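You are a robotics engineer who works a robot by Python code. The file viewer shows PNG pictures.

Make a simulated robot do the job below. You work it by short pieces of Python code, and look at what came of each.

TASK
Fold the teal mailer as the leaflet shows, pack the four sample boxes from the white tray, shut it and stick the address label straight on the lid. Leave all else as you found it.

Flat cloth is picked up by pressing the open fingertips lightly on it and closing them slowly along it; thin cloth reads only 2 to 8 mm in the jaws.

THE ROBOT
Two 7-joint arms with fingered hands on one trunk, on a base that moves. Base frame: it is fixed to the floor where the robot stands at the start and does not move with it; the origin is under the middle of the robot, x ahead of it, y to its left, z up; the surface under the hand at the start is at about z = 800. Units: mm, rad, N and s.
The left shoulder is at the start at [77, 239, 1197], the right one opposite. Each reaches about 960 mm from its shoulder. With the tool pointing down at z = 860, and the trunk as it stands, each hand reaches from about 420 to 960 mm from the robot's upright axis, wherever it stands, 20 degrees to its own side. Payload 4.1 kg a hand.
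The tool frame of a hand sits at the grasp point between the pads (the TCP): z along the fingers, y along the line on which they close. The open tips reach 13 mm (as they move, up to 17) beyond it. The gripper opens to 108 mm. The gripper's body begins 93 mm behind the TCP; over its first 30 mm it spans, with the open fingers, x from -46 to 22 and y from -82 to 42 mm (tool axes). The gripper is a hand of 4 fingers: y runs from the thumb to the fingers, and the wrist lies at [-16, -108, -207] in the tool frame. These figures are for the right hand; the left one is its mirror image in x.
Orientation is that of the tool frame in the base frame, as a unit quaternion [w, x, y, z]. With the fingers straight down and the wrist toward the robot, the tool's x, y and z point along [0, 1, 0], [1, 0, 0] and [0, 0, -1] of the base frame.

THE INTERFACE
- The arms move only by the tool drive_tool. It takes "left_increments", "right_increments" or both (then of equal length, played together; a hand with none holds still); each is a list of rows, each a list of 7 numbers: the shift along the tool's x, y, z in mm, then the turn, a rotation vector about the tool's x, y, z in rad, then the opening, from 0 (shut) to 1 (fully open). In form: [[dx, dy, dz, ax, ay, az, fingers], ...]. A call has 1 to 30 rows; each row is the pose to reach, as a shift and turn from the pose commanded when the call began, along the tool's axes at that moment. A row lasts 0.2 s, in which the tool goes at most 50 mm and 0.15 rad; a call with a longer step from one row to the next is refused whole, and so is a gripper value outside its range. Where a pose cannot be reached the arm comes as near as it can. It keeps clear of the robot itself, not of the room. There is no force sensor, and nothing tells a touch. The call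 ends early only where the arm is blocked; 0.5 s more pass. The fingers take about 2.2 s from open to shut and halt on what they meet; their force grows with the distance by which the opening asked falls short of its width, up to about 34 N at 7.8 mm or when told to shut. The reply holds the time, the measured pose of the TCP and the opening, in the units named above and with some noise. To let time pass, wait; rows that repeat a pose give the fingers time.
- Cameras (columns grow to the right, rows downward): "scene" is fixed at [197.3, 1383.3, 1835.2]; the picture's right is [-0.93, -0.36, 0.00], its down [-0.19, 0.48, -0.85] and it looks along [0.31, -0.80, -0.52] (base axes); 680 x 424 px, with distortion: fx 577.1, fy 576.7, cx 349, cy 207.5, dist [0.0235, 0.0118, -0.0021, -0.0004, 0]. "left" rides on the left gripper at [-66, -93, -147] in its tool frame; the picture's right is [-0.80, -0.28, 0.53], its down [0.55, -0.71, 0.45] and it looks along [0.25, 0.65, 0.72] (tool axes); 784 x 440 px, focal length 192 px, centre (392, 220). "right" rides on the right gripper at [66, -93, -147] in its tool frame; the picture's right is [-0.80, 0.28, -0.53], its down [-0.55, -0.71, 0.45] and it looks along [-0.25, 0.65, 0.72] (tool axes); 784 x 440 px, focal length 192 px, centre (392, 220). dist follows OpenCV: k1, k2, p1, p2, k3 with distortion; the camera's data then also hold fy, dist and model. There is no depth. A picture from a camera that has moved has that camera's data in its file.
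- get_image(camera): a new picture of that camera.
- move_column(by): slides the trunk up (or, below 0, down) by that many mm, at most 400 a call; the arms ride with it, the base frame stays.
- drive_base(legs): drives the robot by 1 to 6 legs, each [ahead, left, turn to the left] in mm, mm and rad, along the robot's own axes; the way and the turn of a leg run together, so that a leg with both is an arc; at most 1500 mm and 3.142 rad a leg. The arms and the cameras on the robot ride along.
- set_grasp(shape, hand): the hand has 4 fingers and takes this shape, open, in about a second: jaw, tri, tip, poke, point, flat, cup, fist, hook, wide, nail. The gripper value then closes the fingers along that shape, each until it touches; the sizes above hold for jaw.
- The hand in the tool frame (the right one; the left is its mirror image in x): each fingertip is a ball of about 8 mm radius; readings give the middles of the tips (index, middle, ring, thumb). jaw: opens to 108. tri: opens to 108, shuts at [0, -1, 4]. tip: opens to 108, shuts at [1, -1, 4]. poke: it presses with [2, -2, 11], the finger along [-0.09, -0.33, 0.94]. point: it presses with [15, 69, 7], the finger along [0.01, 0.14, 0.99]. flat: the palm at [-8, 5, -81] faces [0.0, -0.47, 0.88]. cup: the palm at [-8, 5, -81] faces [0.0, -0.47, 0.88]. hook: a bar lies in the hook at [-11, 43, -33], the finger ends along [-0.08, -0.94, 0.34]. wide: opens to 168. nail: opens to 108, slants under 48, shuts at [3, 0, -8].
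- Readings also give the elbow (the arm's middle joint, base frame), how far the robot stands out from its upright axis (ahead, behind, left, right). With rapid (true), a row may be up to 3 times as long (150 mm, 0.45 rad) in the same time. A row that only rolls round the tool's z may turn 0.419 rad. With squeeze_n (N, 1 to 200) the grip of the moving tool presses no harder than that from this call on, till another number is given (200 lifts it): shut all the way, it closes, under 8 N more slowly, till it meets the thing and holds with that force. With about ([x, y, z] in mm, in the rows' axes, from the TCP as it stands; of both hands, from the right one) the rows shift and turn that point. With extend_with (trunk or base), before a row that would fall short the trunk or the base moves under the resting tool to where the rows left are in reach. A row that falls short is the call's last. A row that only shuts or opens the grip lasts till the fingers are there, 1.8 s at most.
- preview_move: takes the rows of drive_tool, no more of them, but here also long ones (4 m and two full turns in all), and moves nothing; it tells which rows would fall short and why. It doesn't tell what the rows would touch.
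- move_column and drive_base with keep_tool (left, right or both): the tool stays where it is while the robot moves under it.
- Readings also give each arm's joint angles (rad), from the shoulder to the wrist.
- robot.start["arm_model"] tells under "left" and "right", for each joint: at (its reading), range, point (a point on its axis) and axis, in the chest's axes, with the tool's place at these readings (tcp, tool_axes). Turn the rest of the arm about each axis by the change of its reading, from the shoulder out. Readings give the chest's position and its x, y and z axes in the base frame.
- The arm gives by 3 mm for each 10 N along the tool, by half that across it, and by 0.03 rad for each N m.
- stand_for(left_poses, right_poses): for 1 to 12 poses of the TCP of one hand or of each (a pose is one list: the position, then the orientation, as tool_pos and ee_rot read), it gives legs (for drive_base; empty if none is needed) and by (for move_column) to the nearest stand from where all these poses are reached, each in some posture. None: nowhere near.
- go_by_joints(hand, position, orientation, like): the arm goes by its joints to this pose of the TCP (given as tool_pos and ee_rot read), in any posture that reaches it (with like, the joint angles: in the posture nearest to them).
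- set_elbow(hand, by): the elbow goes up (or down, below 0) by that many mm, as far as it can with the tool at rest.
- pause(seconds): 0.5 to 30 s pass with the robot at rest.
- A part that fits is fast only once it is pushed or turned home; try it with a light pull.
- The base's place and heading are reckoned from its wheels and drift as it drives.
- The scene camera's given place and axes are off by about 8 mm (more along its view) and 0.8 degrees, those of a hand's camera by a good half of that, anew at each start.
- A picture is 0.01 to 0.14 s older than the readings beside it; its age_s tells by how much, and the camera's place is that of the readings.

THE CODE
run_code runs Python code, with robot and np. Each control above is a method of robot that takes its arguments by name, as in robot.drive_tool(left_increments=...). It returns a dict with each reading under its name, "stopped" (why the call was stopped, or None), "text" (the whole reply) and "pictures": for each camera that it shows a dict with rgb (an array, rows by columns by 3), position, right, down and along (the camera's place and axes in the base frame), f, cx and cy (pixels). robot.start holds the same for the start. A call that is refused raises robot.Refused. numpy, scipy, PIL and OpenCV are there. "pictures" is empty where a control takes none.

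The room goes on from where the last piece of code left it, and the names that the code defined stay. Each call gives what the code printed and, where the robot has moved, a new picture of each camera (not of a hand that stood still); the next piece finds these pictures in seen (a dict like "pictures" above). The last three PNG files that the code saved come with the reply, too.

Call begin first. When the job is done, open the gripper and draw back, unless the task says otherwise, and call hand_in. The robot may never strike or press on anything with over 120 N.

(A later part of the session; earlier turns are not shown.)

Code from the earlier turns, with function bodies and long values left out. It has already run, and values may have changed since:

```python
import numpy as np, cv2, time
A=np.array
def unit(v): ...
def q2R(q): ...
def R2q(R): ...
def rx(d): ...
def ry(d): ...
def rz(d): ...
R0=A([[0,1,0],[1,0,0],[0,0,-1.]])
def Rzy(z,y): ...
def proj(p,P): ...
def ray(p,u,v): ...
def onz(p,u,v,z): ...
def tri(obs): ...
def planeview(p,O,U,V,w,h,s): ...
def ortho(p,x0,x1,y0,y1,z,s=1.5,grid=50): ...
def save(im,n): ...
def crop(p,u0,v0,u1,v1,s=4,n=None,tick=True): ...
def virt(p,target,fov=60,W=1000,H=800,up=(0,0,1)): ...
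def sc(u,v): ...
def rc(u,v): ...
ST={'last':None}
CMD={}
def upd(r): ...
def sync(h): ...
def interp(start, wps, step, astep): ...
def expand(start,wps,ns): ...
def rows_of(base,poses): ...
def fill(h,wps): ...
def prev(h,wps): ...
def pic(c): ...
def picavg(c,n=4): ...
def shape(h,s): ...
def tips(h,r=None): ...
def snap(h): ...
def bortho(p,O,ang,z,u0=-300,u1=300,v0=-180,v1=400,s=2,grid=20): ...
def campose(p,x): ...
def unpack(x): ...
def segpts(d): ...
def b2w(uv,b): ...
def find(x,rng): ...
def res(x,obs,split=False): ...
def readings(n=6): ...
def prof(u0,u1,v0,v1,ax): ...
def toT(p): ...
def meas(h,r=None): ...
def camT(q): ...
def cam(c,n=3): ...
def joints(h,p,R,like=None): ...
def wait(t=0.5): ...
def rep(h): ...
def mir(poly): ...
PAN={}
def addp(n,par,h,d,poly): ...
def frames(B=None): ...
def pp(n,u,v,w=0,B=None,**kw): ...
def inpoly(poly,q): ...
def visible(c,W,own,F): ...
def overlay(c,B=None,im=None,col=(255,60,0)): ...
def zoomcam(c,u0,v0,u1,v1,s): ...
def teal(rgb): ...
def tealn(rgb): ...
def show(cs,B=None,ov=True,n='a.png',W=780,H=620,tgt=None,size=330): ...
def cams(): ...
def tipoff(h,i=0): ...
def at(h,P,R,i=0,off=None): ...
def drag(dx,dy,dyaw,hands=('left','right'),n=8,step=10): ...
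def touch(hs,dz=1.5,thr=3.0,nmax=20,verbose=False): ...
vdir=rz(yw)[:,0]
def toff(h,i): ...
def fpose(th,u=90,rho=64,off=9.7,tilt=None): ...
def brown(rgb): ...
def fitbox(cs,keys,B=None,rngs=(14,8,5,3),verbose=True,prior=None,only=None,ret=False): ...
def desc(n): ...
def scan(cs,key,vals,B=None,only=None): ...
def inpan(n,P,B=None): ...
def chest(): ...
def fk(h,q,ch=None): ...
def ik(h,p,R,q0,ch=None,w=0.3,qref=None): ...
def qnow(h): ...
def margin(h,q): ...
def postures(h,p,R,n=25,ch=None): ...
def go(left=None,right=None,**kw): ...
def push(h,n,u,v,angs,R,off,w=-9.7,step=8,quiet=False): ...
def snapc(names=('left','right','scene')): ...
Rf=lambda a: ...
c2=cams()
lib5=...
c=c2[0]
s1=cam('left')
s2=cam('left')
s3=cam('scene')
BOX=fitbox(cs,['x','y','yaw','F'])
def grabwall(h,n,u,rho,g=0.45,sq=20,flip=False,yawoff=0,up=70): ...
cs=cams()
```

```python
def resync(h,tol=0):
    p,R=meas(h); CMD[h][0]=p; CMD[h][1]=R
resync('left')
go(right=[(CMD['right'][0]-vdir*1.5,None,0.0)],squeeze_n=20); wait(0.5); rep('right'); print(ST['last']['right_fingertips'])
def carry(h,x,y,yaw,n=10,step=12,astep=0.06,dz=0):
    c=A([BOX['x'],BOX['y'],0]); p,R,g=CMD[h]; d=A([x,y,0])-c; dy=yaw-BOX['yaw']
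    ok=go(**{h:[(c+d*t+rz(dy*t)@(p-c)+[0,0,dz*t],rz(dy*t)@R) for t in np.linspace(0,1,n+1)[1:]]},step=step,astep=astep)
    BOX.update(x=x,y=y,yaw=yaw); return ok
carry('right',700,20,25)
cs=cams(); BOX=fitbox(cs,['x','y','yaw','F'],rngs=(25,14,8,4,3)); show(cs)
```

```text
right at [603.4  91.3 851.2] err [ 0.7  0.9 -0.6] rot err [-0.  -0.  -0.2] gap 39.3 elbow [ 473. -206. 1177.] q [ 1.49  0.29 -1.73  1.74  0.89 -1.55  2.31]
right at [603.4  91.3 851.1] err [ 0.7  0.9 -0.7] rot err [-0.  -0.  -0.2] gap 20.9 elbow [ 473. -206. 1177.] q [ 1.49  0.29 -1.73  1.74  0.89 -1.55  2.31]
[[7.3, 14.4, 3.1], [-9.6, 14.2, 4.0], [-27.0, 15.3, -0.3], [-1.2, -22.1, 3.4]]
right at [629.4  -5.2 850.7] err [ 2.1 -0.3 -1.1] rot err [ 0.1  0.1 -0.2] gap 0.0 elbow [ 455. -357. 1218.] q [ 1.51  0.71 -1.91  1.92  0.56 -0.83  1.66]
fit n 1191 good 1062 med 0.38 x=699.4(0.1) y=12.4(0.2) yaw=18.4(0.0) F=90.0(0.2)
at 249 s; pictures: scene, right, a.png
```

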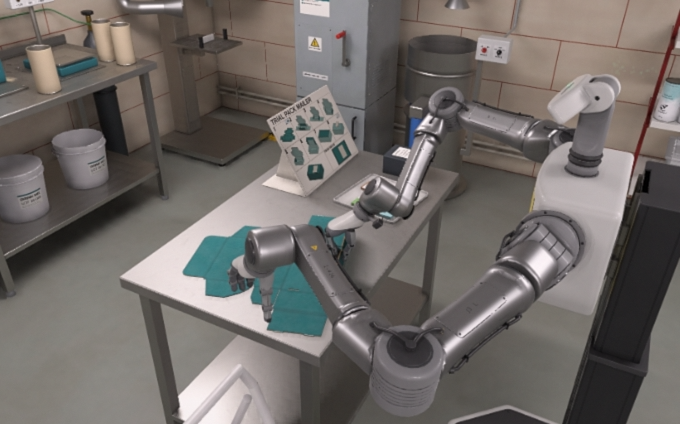

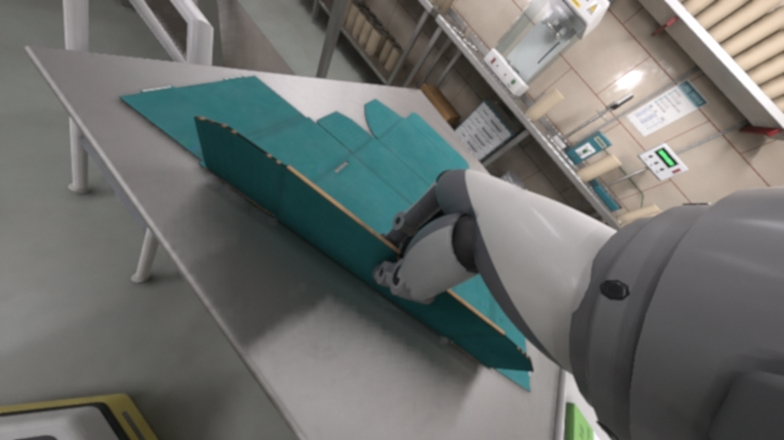

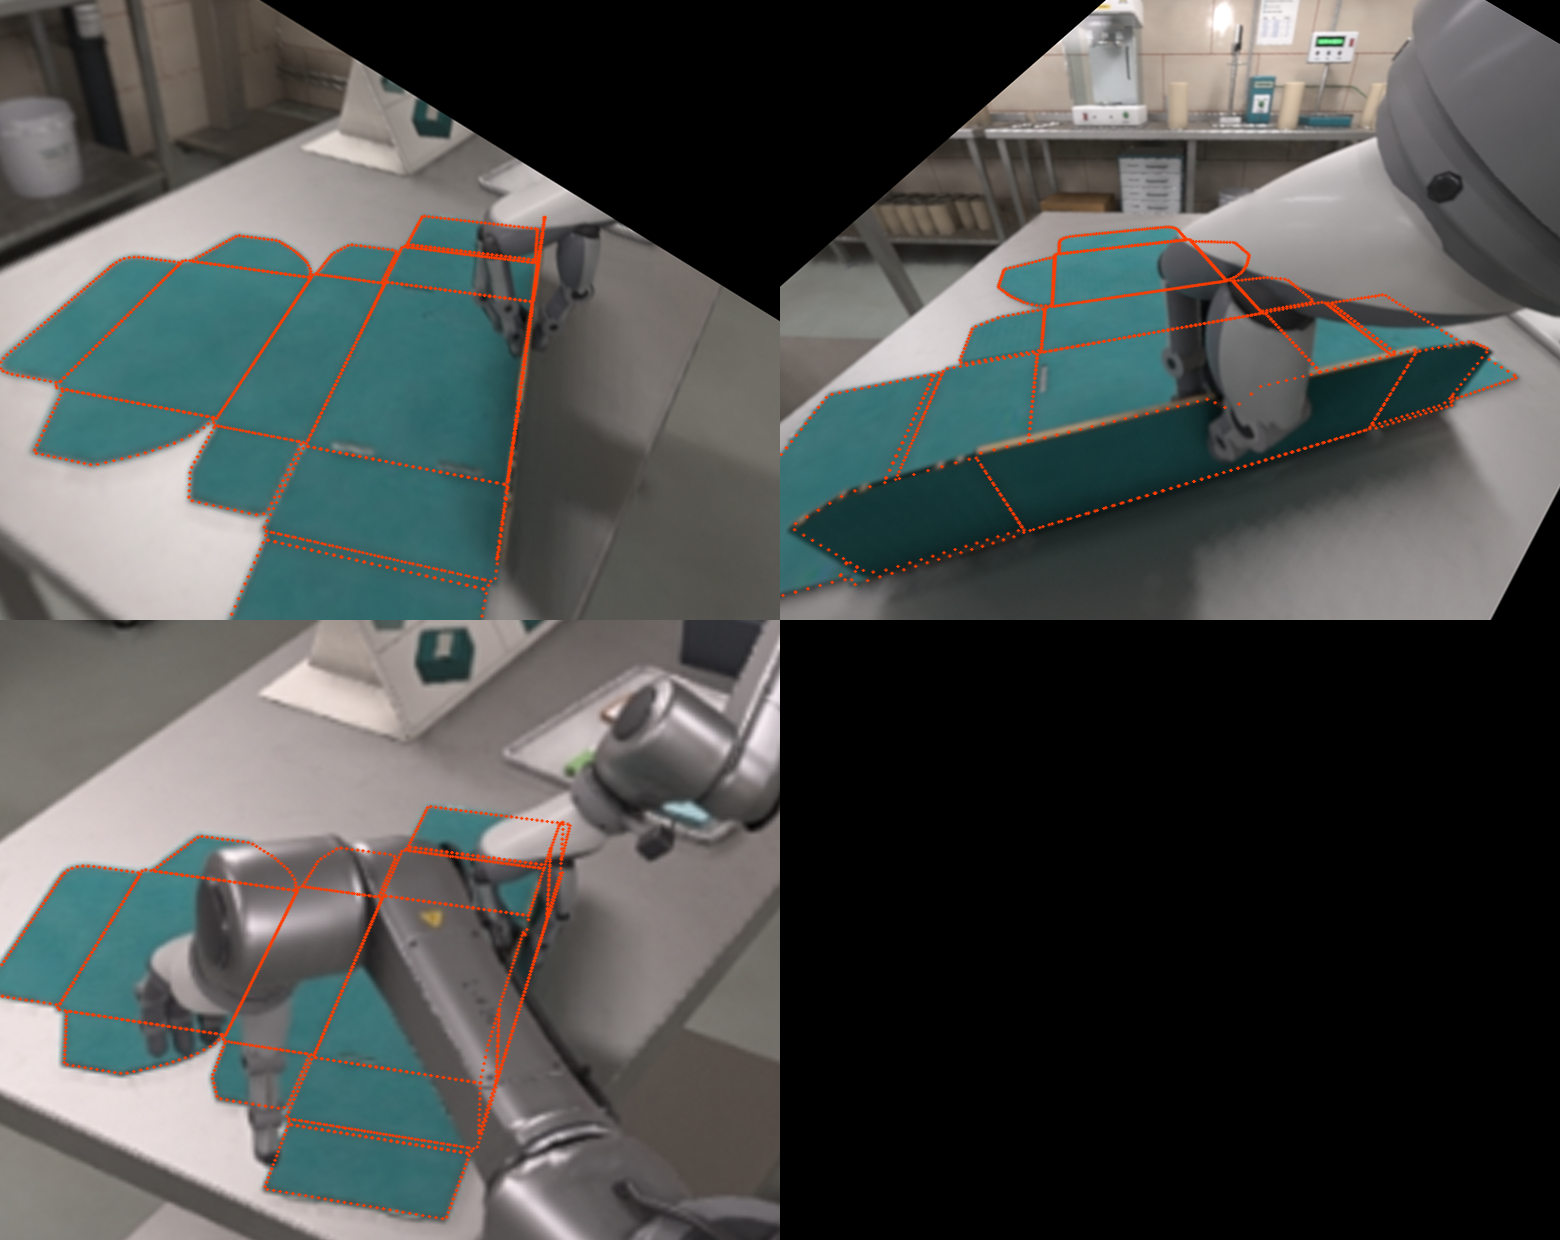

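```python
carry('right',735,-15,88,n=14)
cs=cams(); BOX=fitbox(cs,['x','y','yaw','F'],rngs=(25,14,8,4,3)); show(cs)
print(pp('T',0,372.5),pp('Il',-280,0),pp('Ir',280,0))
```

```text
right at [727.6 -88.8 852. ] err [ 1.5 -0.2  0.2] rot err [ 0.  -0.  -0.2] gap 0.0 elbow [ 471. -291. 1236.] q [ 1.64  0.52 -2.48  0.98  0.34  0.89  1.14]
fit n 1149 good 1012 med 0.47 x=738.1(0.1) y=-16.2(0.1) yaw=85.0(0.0) F=91.6(0.2)
[770.78 354.9  801.8 ] [459.23   8.36 801.8 ] [1017.07  -40.7   801.8 ]
at 256 s; pictures: scene, right, a.png
```

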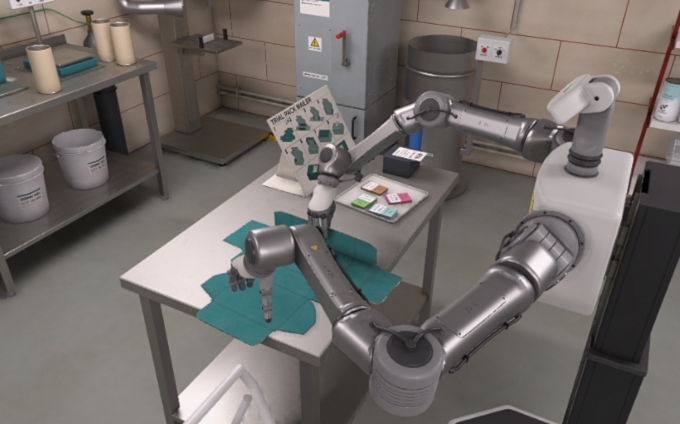

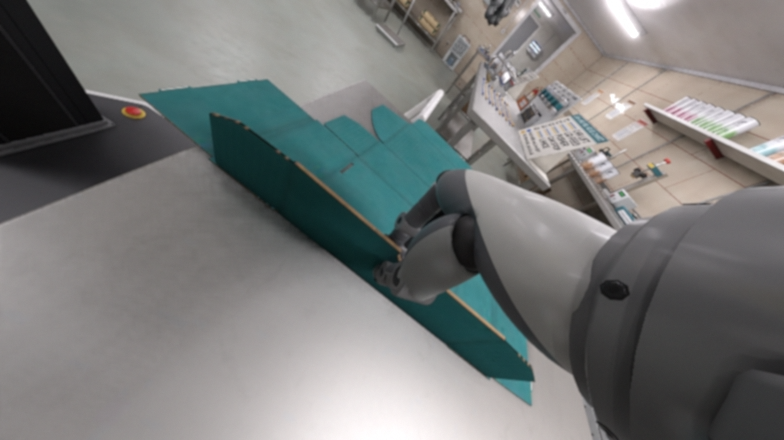

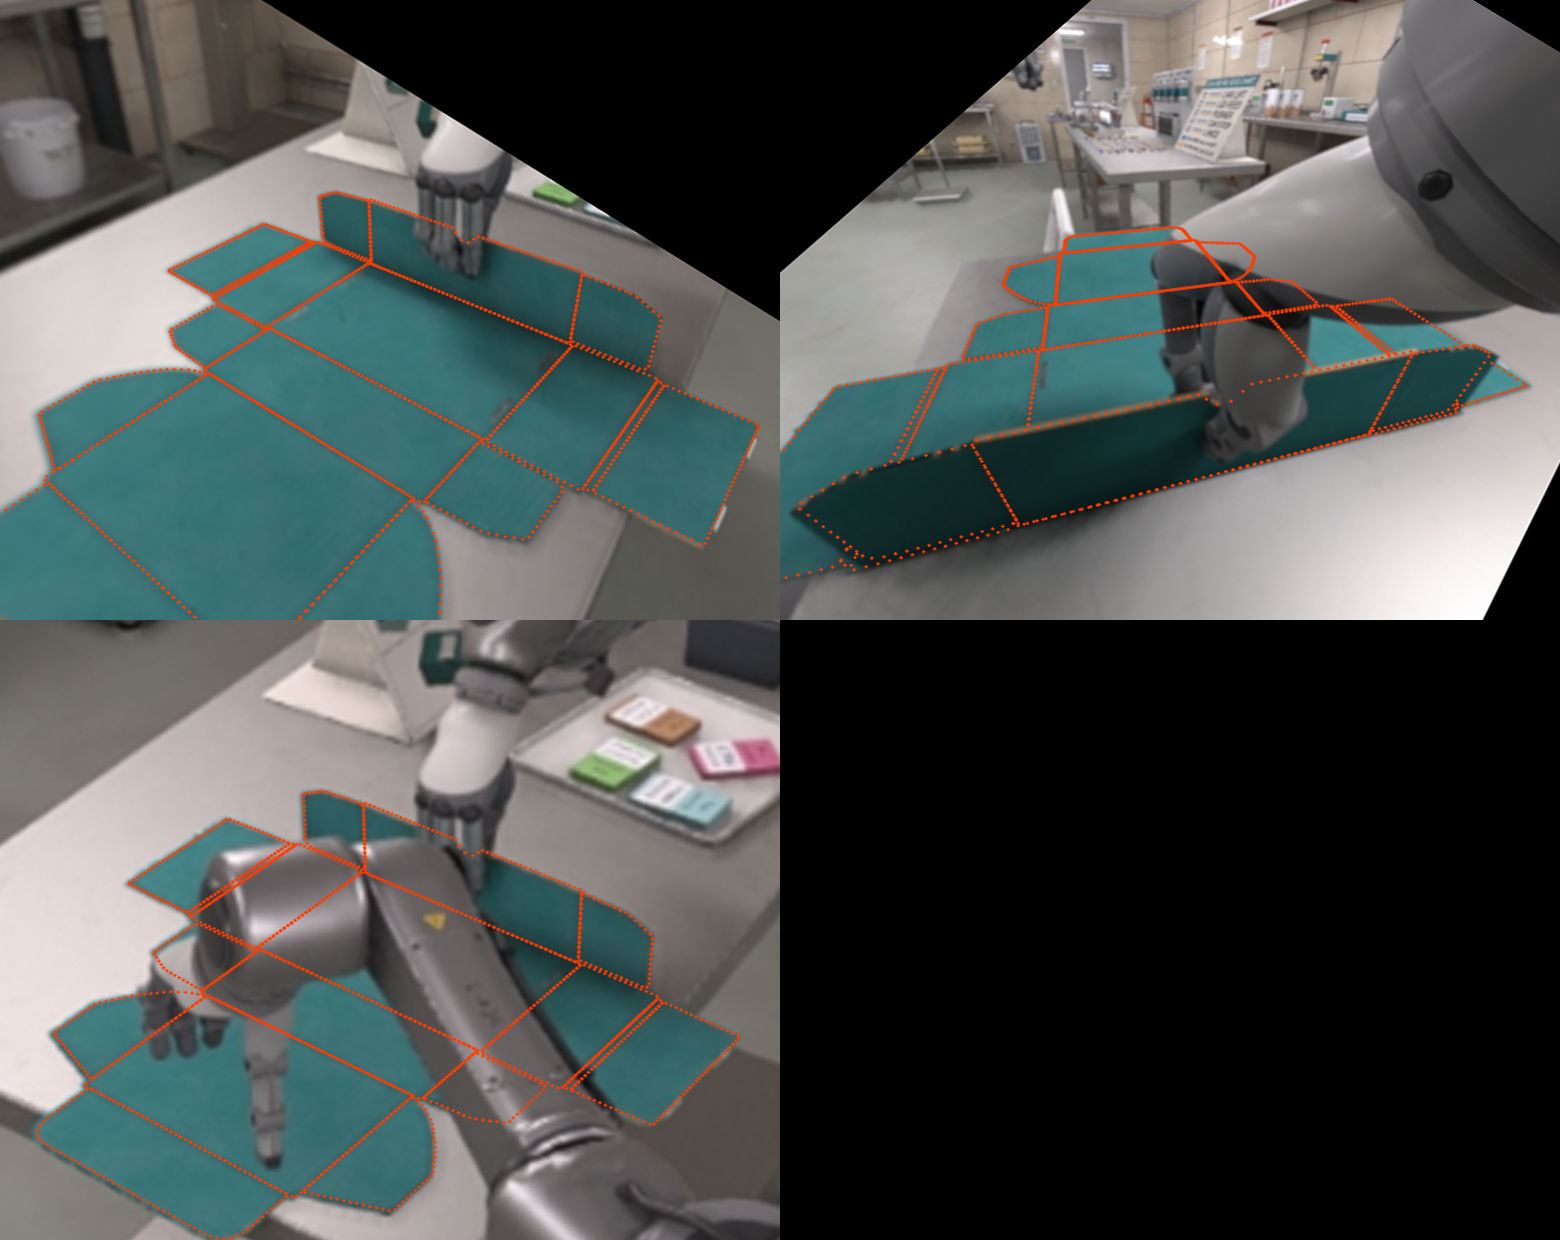

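```python
carry('right',780,-20,91,n=4)
def grip(h,g,sq=None):
    kw={} if sq is None else {'squeeze_n':sq}
    for i in range(3):
        CMD[h][2]=g
        r=upd(robot.drive_tool(**{h+'_increments':[[0,0,0,0,0,0,float(g)]]},**kw)); a=r[h+'_finger_gap']
        r=wait(0.5)
        if abs(r[h+'_finger_gap']-a)<1.0: break
    print(h,'gap',r[h+'_finger_gap'],r[h+'_fingertips'])
grip('right',0.45)
go(right=[(CMD['right'][0]+[0,0,80],)],step=15)
go(right=[([560,-60,930],rz(88)@R0,1.0)]); grip('right',1.0)
shape('left','nail'); grip('left',0.42)
resync('right'); resync('left')
cs=cams(); BOX=fitbox(cs,['x','y','yaw','F'],rngs=(14,8,4,3)); show(cs)
print(pp('T',-65,372.5),pp('Il',-250,0))
```

```text
right at [769.5 -92.8 850.4] err [-6.1  0.5 -1.4] rot err [ 0.  -0.  -1.3] gap 0.0 elbow [ 465. -241. 1120.] q [ 1.4   0.31 -2.57  0.22  0.37  1.36  1.22]
right gap 48.5 [[8.9, 30.3, 4.5], [-9.9, 31.9, 4.4], [-28.2, 33.3, 0.1], [-3.0, -34.0, 3.3]]
right at [765.7 -93.  932.2] err [-9.9  0.3  0.4] rot err [ 0.  -0.  -1.3] gap 48.5 elbow [ 472. -283. 1211.] q [ 1.56  0.5  -2.19  0.56 -0.03  1.25  1.33]
right at [549.  -53.1 930.9] err [-11.    6.9   0.9] rot err [ 0.4 -0.2 -1.2] gap 105.9 elbow [ 417. -410. 1317.] q [ 1.75  0.93 -2.14  1.8  -0.44  0.37  1.86]
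right gap 105.9 [[9.0, 59.1, 4.3], [-9.0, 60.8, 5.1], [-28.1, 61.9, 0.3], [-7.2, -60.8, 2.3]]
left nail [[-0.3, 60.8, 3.8], [10.8, -4.6, -48.7], [26.7, -8.1, -57.0], [5.9, -61.0, 1.8]] None
left gap 45.1 [[-0.5, 30.4, -8.1], [9.3, -3.7, -50.9], [26.6, -8.6, -60.3], [2.1, -30.7, -8.5]]
fit n 1122 good 851 med 0.69 x=769.9(0.1) y=-20.6(0.2) yaw=93.0(0.0) F=89.3(0.2)
[685.75 347.99 801.8 ] [520.28 -33.59 801.8 ]
at 270 s; pictures: scene, right, left, a.png
```

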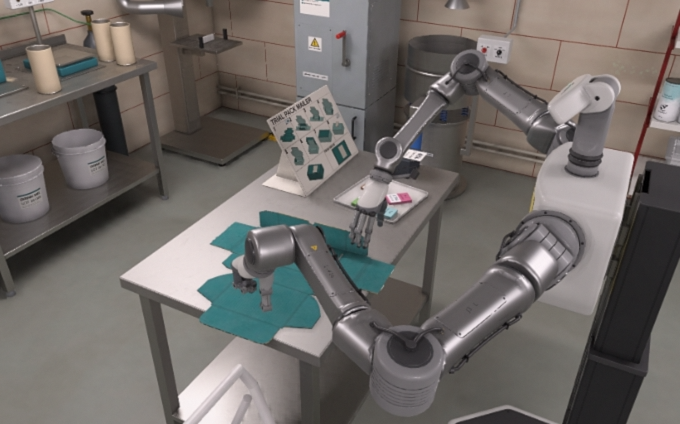

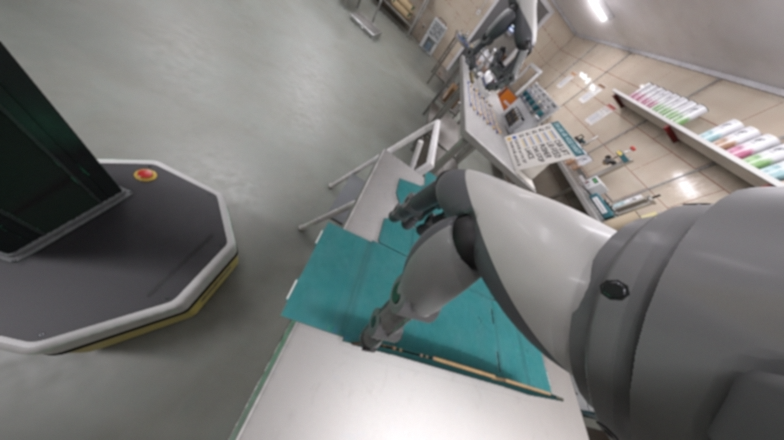

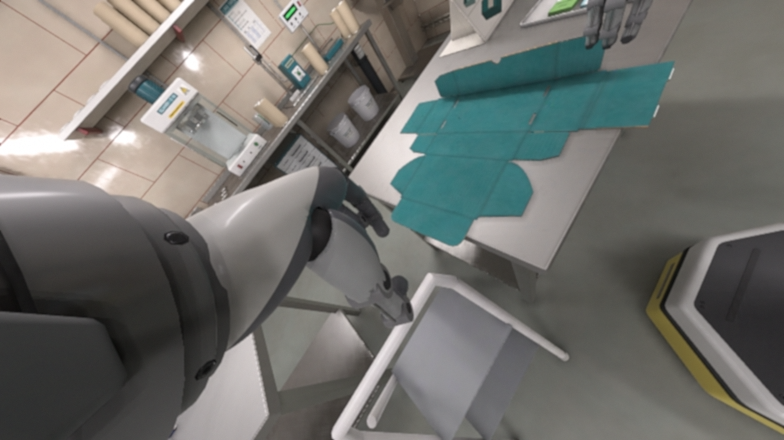

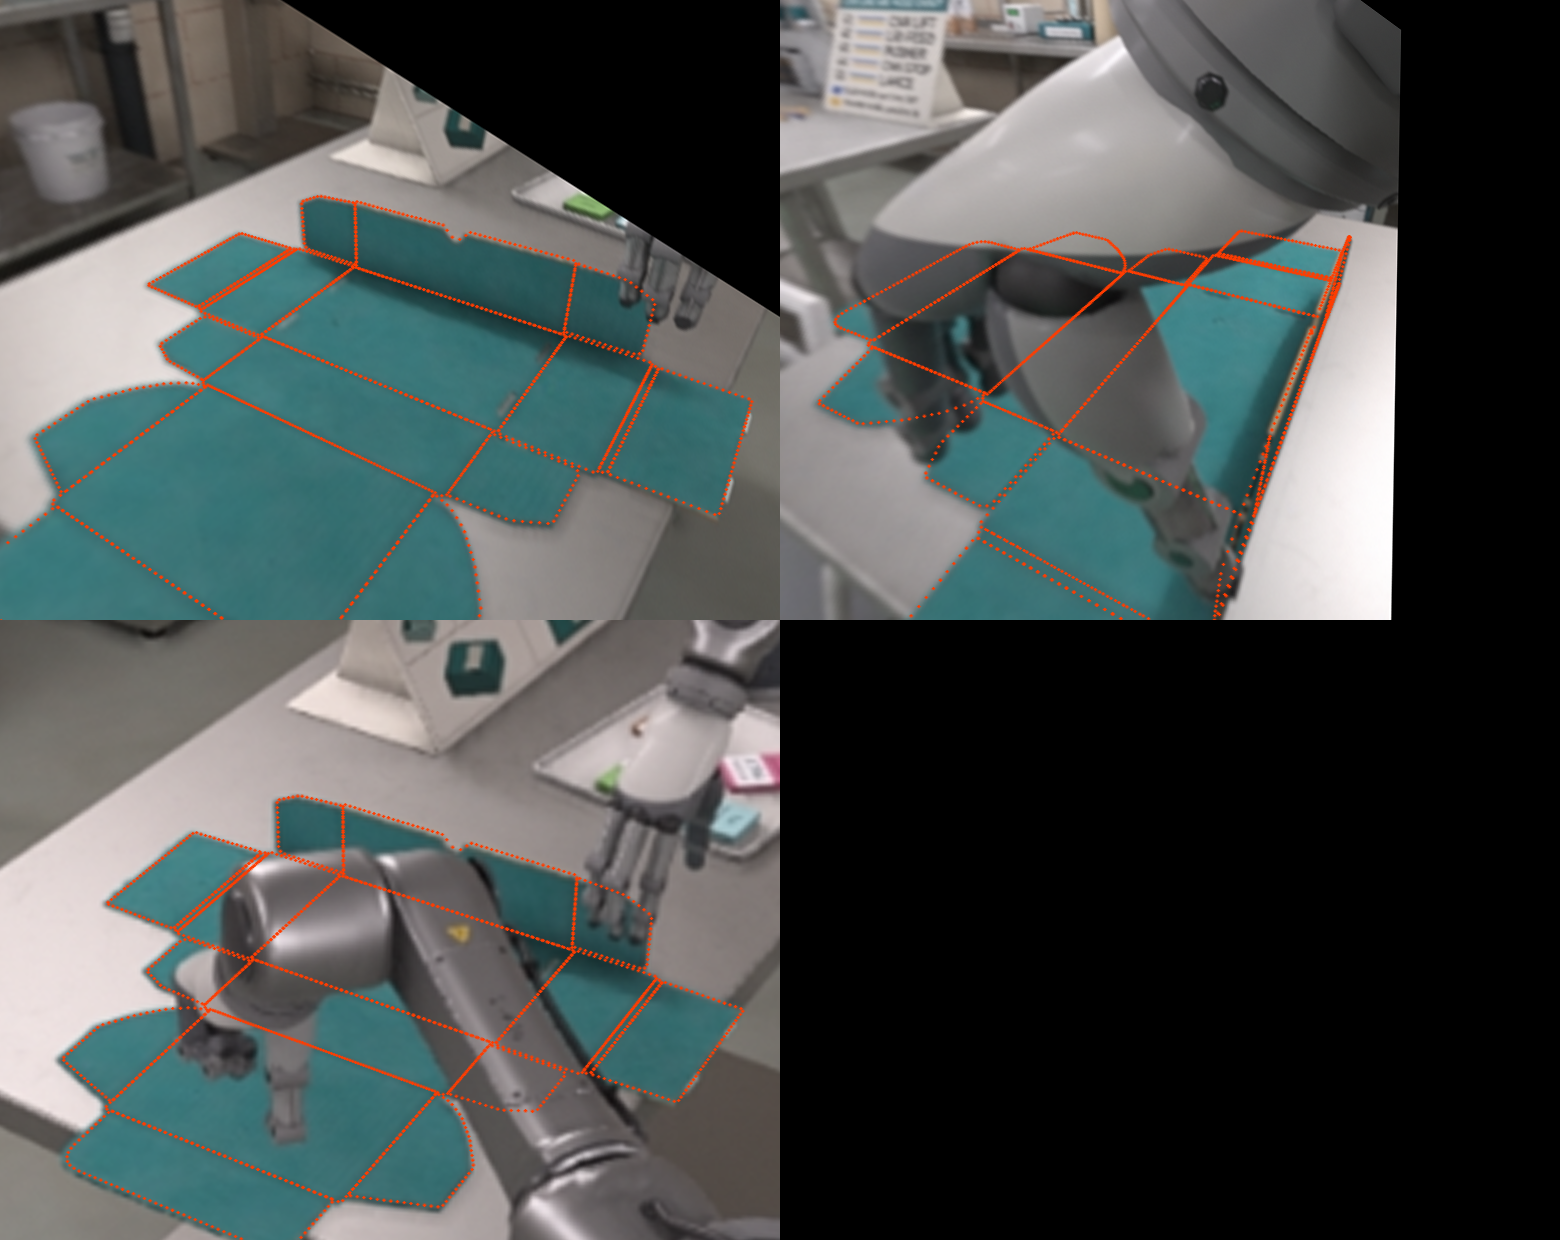

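```python
lib2b=r'''
def _go(left=None,right=None,step=40,astep=0.13,quiet=False,**kw):
    W={h:fill(h,w) for h,w in (('left',left),('right',right)) if w}
    N={h:interp(CMD[h],W[h],step,astep) for h in W}
    if len(W)==2:
        n=list(np.maximum(N['left'],N['right'])); N={h:n for h in W}
    E={h:expand(CMD[h],W[h],N[h]) for h in W}
    n=len(next(iter(E.values())))
    for i in range(0,n,30):
        args={h+'_increments':rows_of(CMD[h],E[h][i:i+30]) for h in W}
        r=upd(robot.drive_tool(**args,**kw))
        for h in W: CMD[h]=list(E[h][i:i+30][-1])
        odd=[l for l in r['text'].split('\n') if any(k in l.lower() for k in ('short','block','reach','stopp'))]
        if r['stopped'] or odd:
            print('STOPPED:',r['stopped'],odd)
            for h in W: rep(h); sync(h)
            raise RuntimeError('move did not finish')
    if not quiet:
        for h in W: rep(h)
    return True
def check(h,wps):
    W=fill(h,wps); out=[]
    t=robot.preview_move(**{h+'_increments':rows_of(CMD[h],W[:30])})['text']
    return t.split('\n')[0]
'''
exec(lib2b)
yw=BOX['yaw']
RR=ry(-7)@rz(yw)@R0; pR=pp('B',-236,0)
go(right=[(pR+[0,0,50],RR),(pR+[0,0,19],RR)]); touch(['right'],thr=5.5)
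TH=tipoff('left',3)
def chain(K,rest=0):
    e=min(K-rest,44)/44 if K>rest else 0
    return dict(K=K,L=33*e,T=10*e)
def lidpose(K,u=-55,v=360,w=-9.7):
    D=chain(K); P=pp('T',u,v,w,**D); a=D['K']+D['L']+D['T']
    R=rz(-72)@ry(-25+25*np.clip(a/120,0,1))@R0
    return at('left',P,R,off=TH),R
p0,R_=lidpose(0,w=-11.5)
vdir=rz(yw)[:,0]
path=[(p0+vdir*32+[0,0,90],R_),(p0+vdir*32,R_),(p0,R_)]+[lidpose(k) for k in range(5,131,5)]
print(check('left',path)); print([p[0].round(0) for p in path[::4]])
go(left=path[:2],step=25); print(tips('left'))
cs=cams(); BOX=fitbox(cs,['x','y','yaw','F'],rngs=(8,4,3)); show(cs,tgt=pp('T',-55,360),size=150)
```

```text
right at [538.3 -34.1 819.9] err [ 4.1 -1.3 -0.9] rot err [-0.4  0.1 -0.2] gap 105.9 elbow [ 442. -387. 1247.] q [ 1.57  0.8  -2.15  1.76 -0.56  0.16  1.74]
right touch: cmd [534.3 -32.9 805.8] meas [534.4 -34.  814.2] tips z [808.8 811.6 818.6 811.8]
every row is in reach
[array([702., 337., 886.]), array([705., 297., 873.]), array([ 709.,  217., 1002.]), array([ 715.,   97., 1062.]), array([ 720.,    2., 1069.]), array([ 724.,  -90., 1045.]), array([ 729., -169.,  991.]), array([ 731., -225.,  913.])]
left at [698.5 334.1 794.7] err [-3.9 -3.3 -0.9] rot err [-0.2  0.1 -0.2] gap 45.1 elbow [ 321.  478. 1008.] q [ 0.67  0.79 -0.39  1.05  1.96 -1.25 -1.37]
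[[705.45 311.1  814.96]
 [699.82 360.83 839.16]
 [713.73 374.17 845.53]
 [690.86 364.67 789.33]]
fit n 835 good 581 med 0.79 x=771.4(0.3) y=-19.1(0.2) yaw=93.4(0.0) F=89.1(0.2)
at 279 s; pictures: scene, right, left, a.png
```

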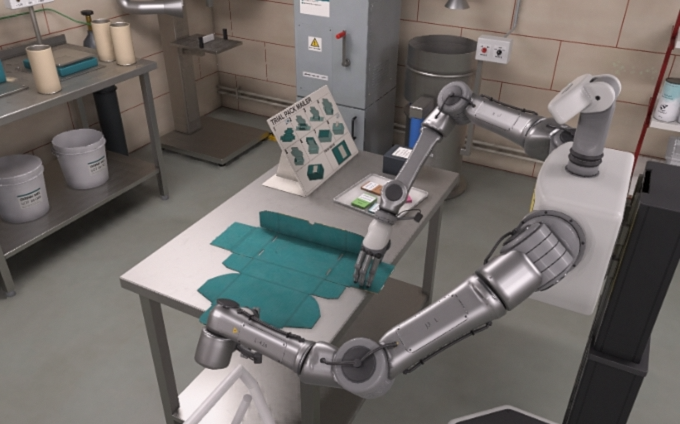

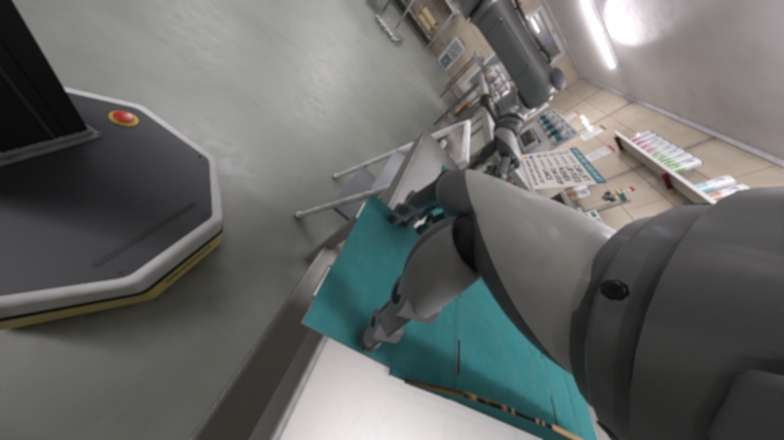

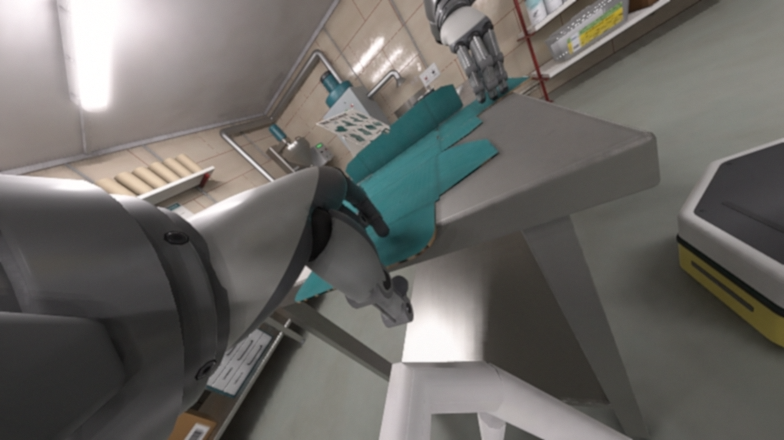

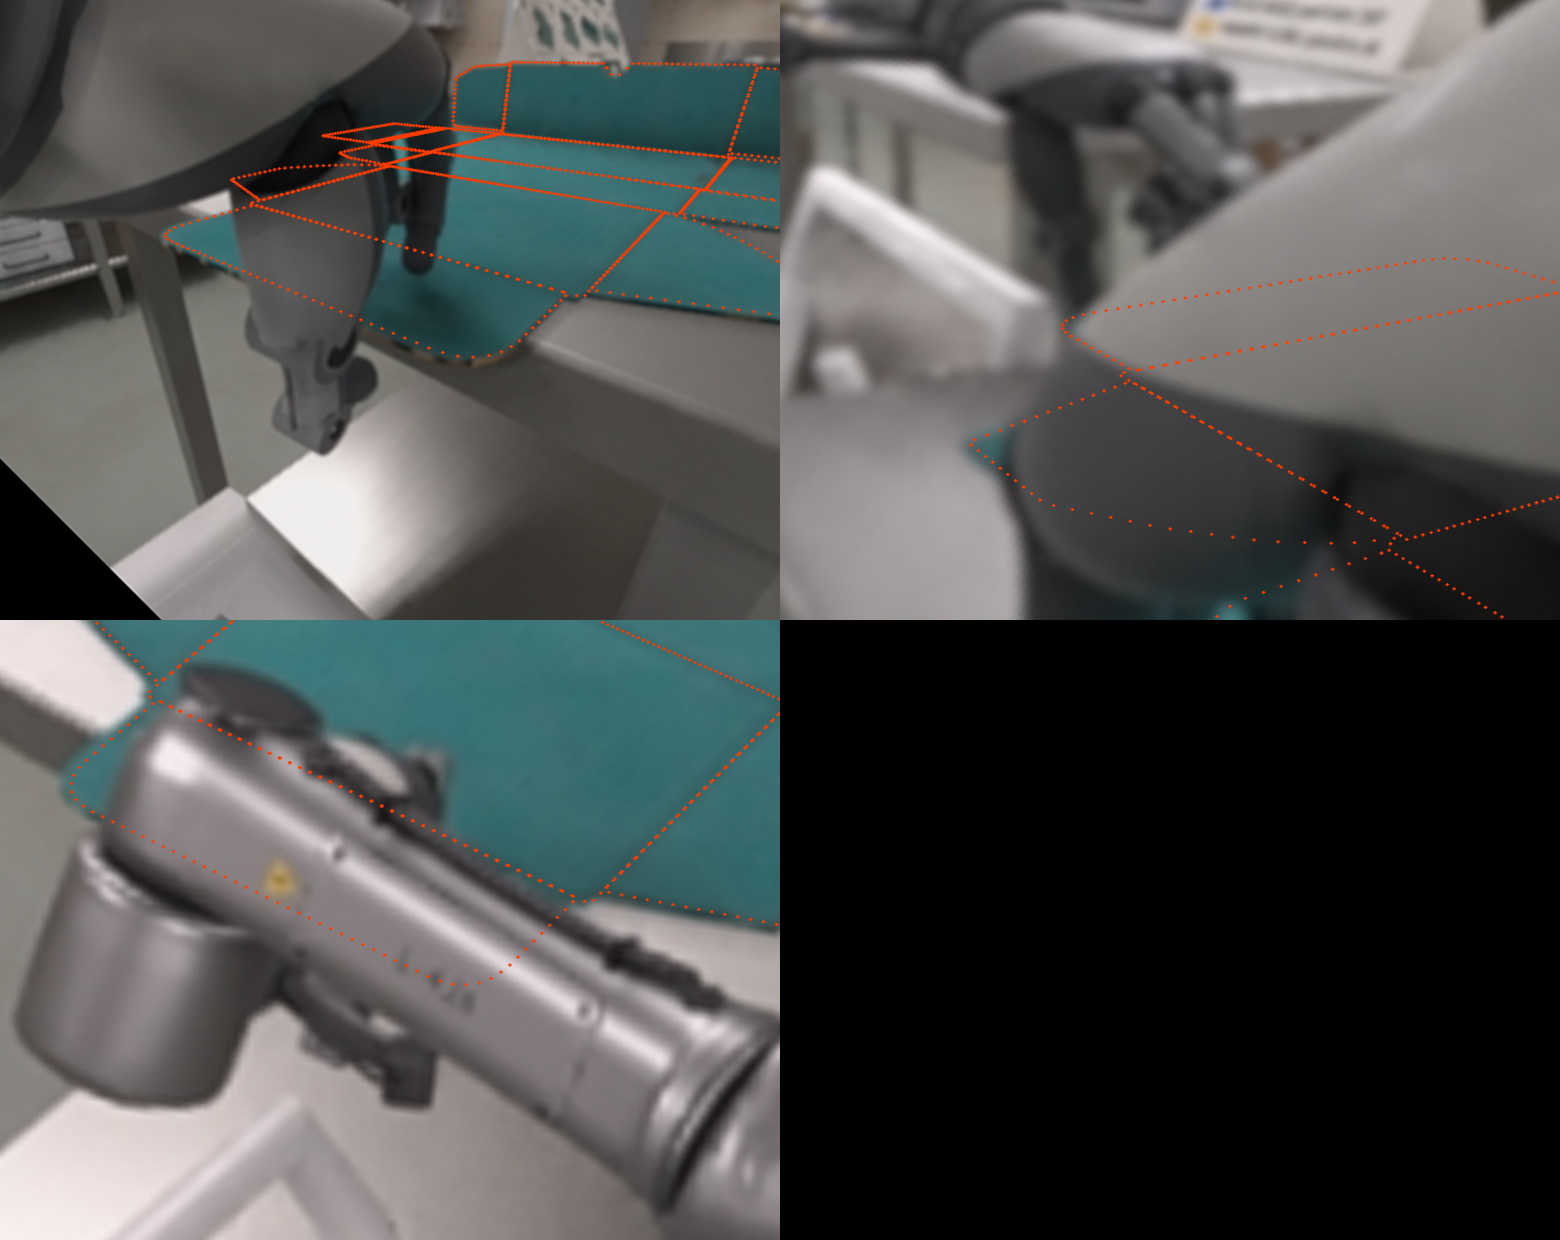

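```python
go(right=[(CMD['right'][0]+[0,0,2],)],quiet=True)
resync('left')
p0,R_=lidpose(0,w=-11.5)
go(left=[(p0,R_)],step=8)
go(left=[lidpose(k) for k in np.arange(2,31,2)],step=15)
BOX.update(chain(30))
cs=snapc(); 
BOX=fitbox(cs,['K','L','T'],rngs=(20,12,6,3)); print(inpan('T',tips('left')[3])); show(cs,tgt=pp('B',0,150,80),size=280)
```

```text
left at [700.6 308.7 796.6] err [-2.5  2.3  1. ] rot err [ 0.  -0.4 -0. ] gap 45.1 elbow [ 318.  473. 1000.] q [ 0.66  0.78 -0.4   1.13  1.94 -1.2  -1.32]
left at [ 708.1  219.5 1004.4] err [-0.2  1.6  2.9] rot err [-0.3 -0.5 -0.1] gap 46.4 elbow [ 359.  496. 1102.] q [ 0.94  0.94 -0.56  1.58  1.76 -1.2  -0.62]
fit n 758 good 599 med 0.58 K=35.2(0.3) L=15.7(0.5) T=3.2(0.3)
[[-55.12 361.3   -6.48]]
at 287 s; pictures: scene, left, a.png
```

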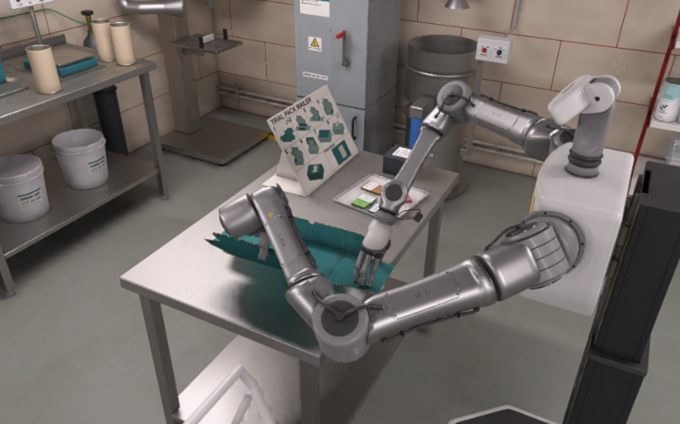

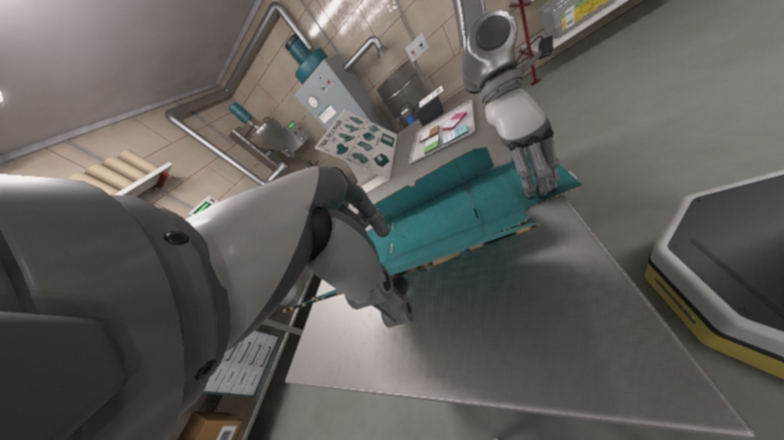

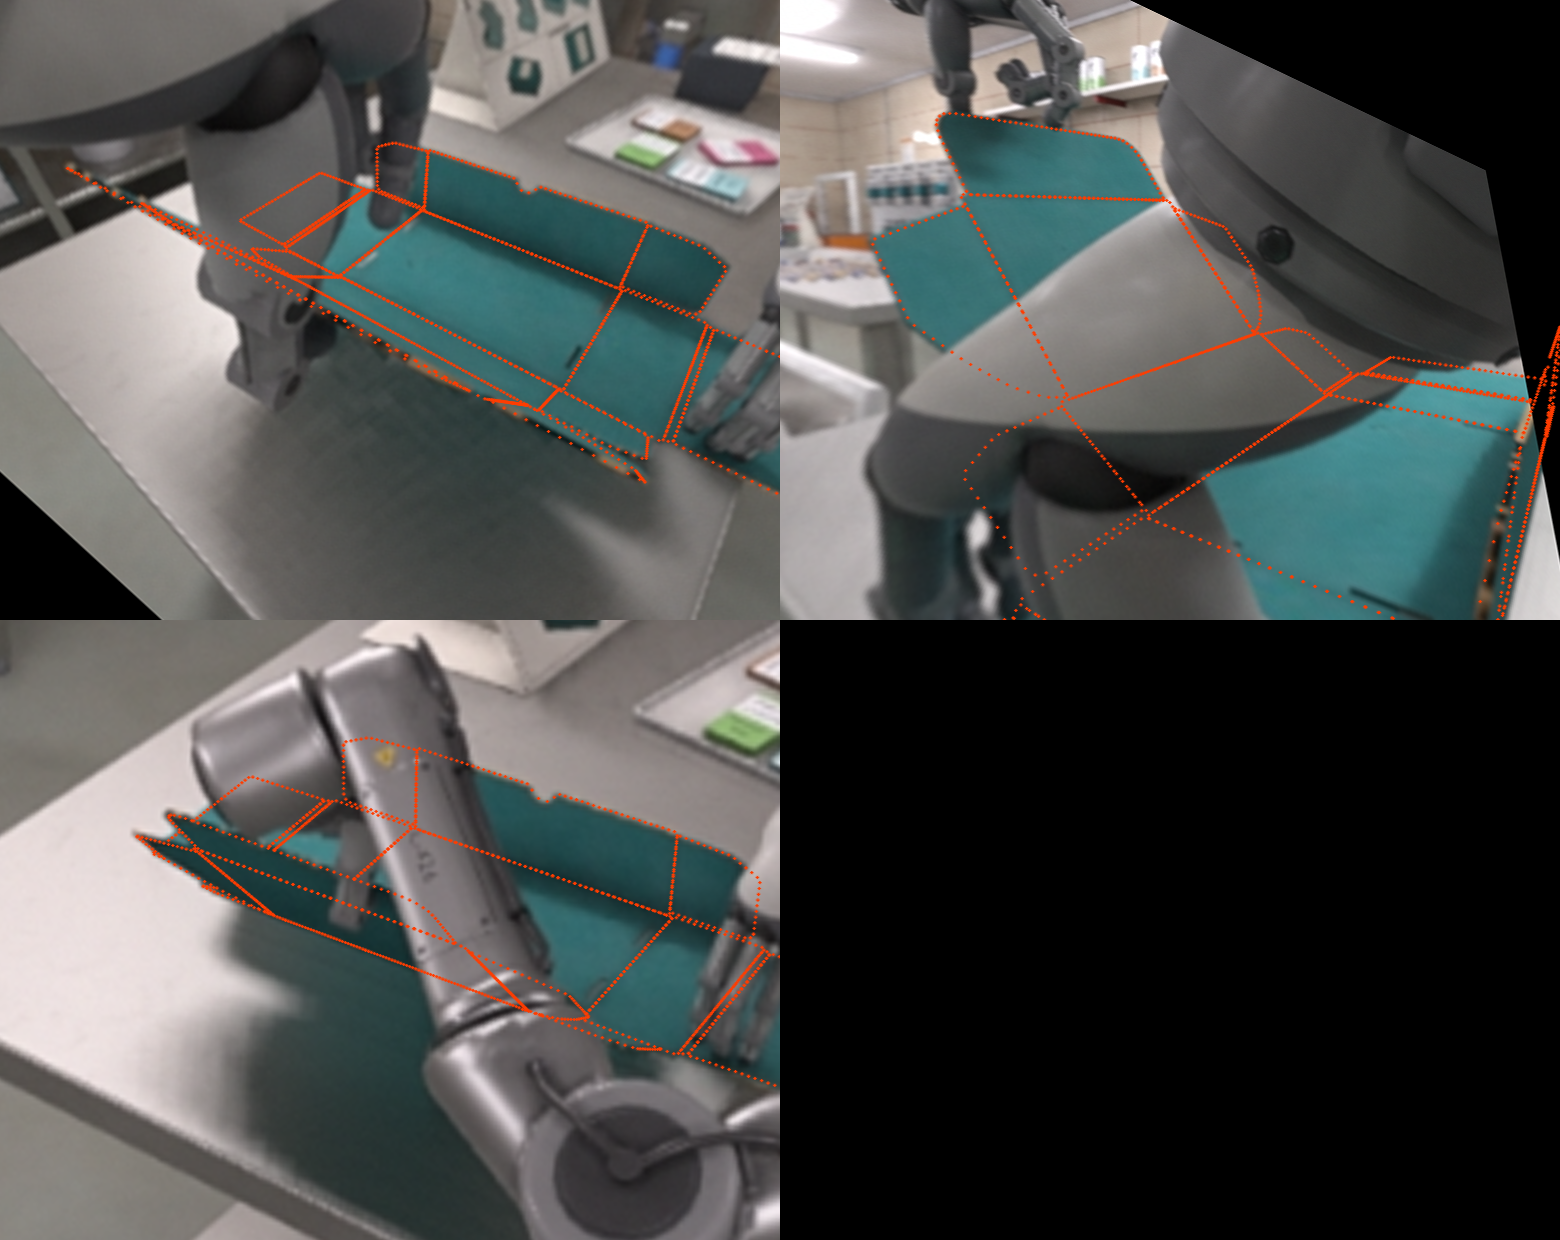

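```python
def chain(K): return dict(K=K,L=16+(K-35)*.12,T=3+(K-35)*.03)
def lidpose(K,u=-55,v=359,w=-8):
    D=chain(K); P=pp('T',u,v,w,**D); a=D['K']+D['L']+D['T']
    R=rz(-72)@ry(-25+25*np.clip((a+9)/120,0,1))@R0
    return at('left',P,R,off=TH),R
go(left=[lidpose(k) for k in np.arange(38,106,3)],step=20)
BOX.update(chain(104))
cs=snapc(); 
BOX=fitbox(cs,['x','y','yaw'],only=['B','F','Sl','Sr','Il','Ir','EFl','EFr'])
BOX=fitbox(cs,['K','L','T'],rngs=(20,12,6,3)); print(inpan('T',tips('left')[3])); show(cs,tgt=pp('B',0,0,100),size=280)
```

```text
left at [ 724.8 -120.2 1034.2] err [-3.2 -0.1  1.8] rot err [-0.2 -0.4 -0.2] gap 43.6 elbow [ 473.  234. 1168.] q [ 1.41  0.33 -0.92  1.25  1.4  -1.2  -0.16]
fit n 430 good 357 med 0.52 x=770.9(0.2) y=-20.9(0.2) yaw=93.0(0.0)
fit n 891 good 748 med 0.51 K=104.9(0.1) L=27.4(0.3) T=-2.1(0.9)
[[-57.22 360.97 -17.48]]
at 293 s; pictures: scene, left, a.png
```

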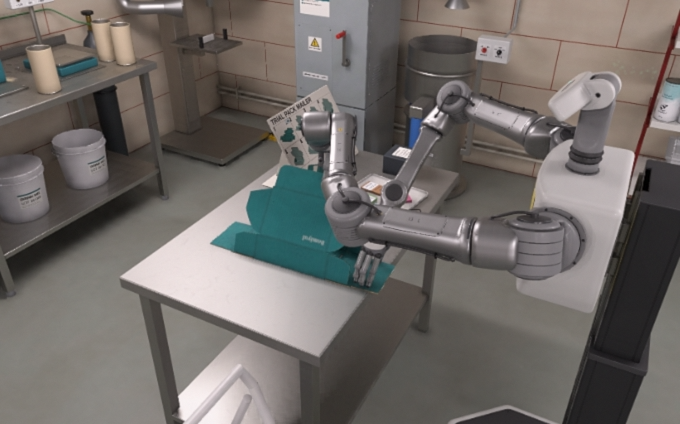

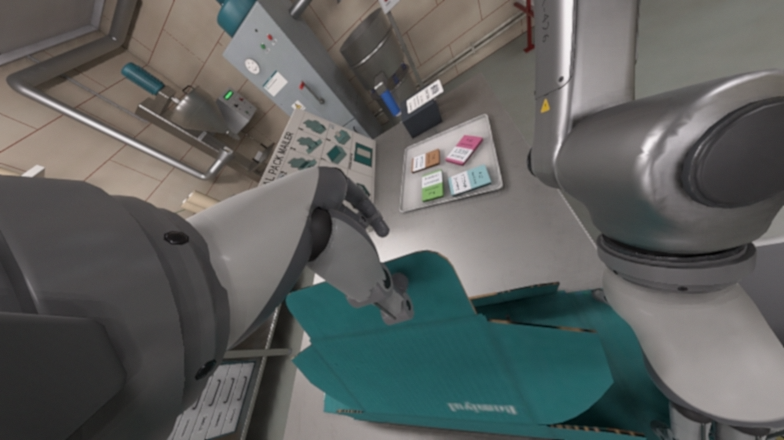

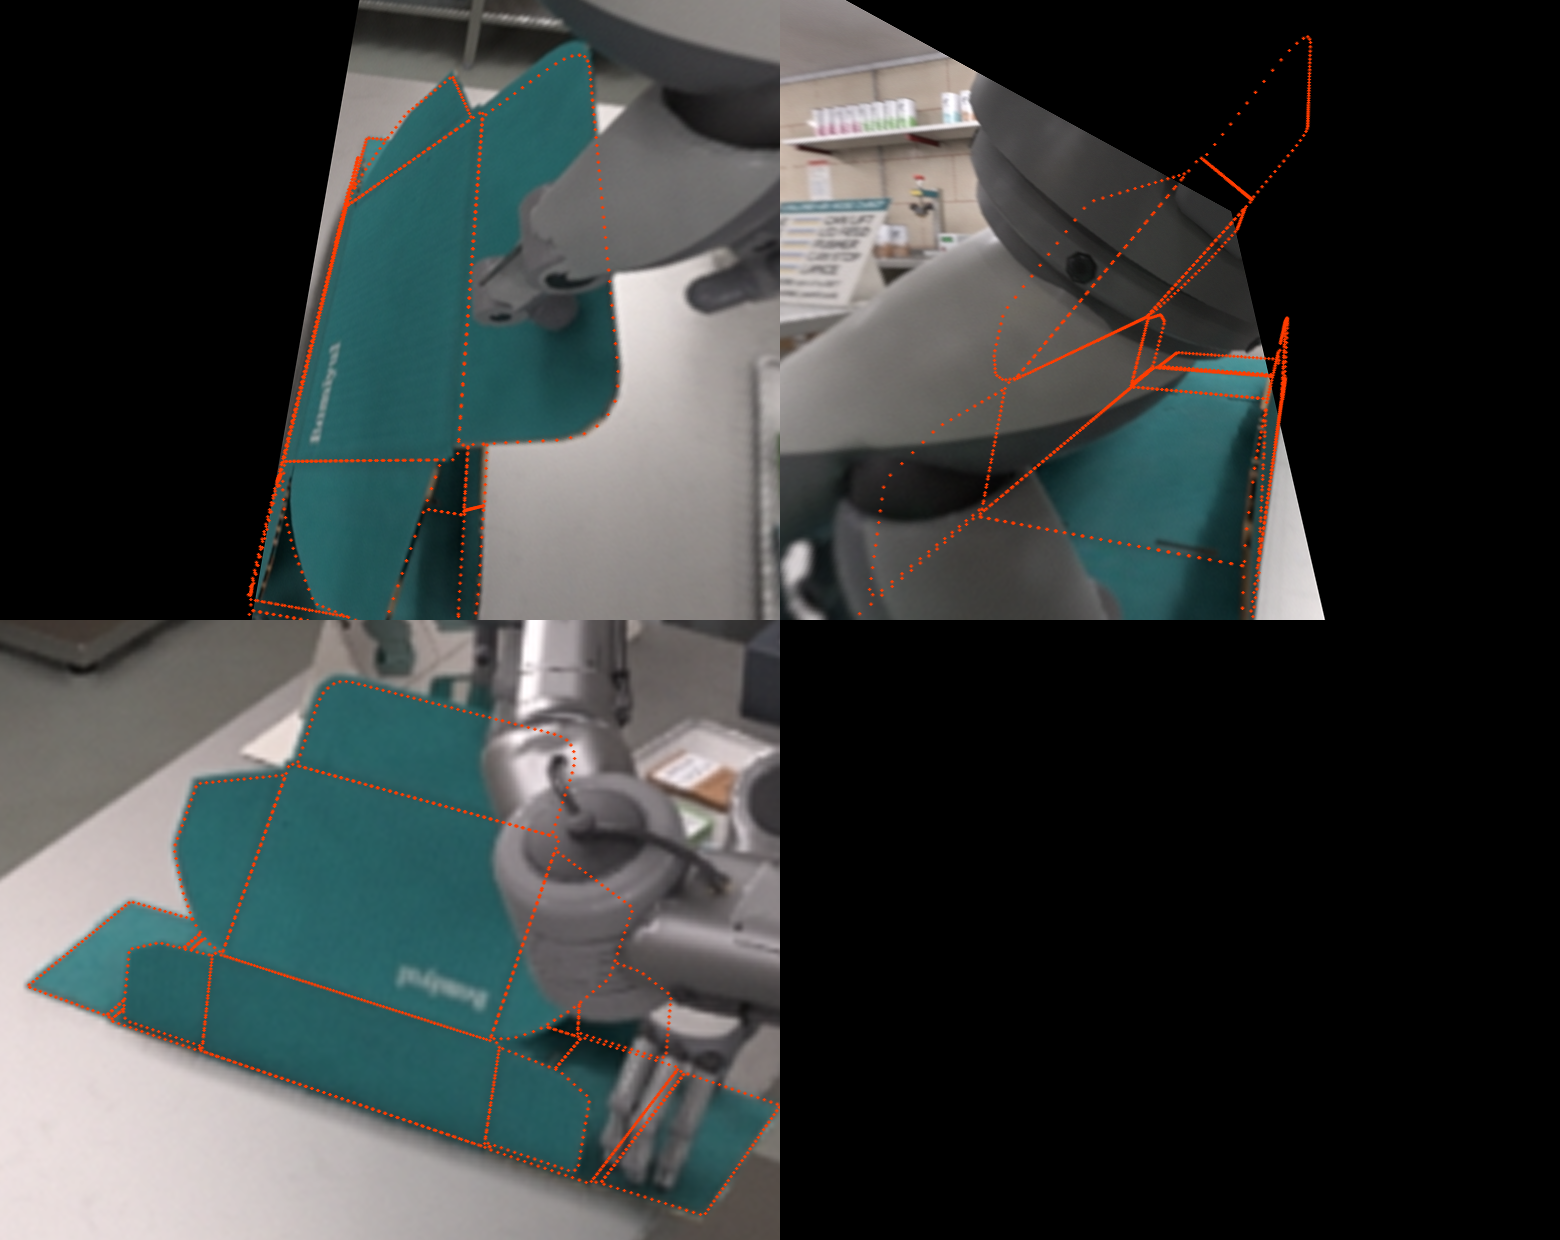

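```python
go(left=[lidpose(k) for k in np.arange(102,52,-4)],step=25)
cs=snapc()
BOX.update(K=66,L=3,T=0)
BOX=fitbox(cs,['K','L','T'],rngs=(25,14,6,3)); print(inpan('T',tips('left')[[0,3]])); show(cs,tgt=pp('B',0,100,120),size=280)
```

```text
left at [ 712.4  134.8 1055.2] err [-1.3  1.   0.4] rot err [-0.  -0.2  0.1] gap 47.4 elbow [ 407.  442. 1144.] q [ 1.12  0.83 -0.66  1.6   1.64 -1.26 -0.38]
fit n 651 good 435 med 0.82 K=68.0(0.3) L=2.8(0.6) T=2.6(0.6)
[[-43.05 346.19  37.77]
 [-56.55 356.52 -20.87]]
at 297 s; pictures: scene, left, a.png
```

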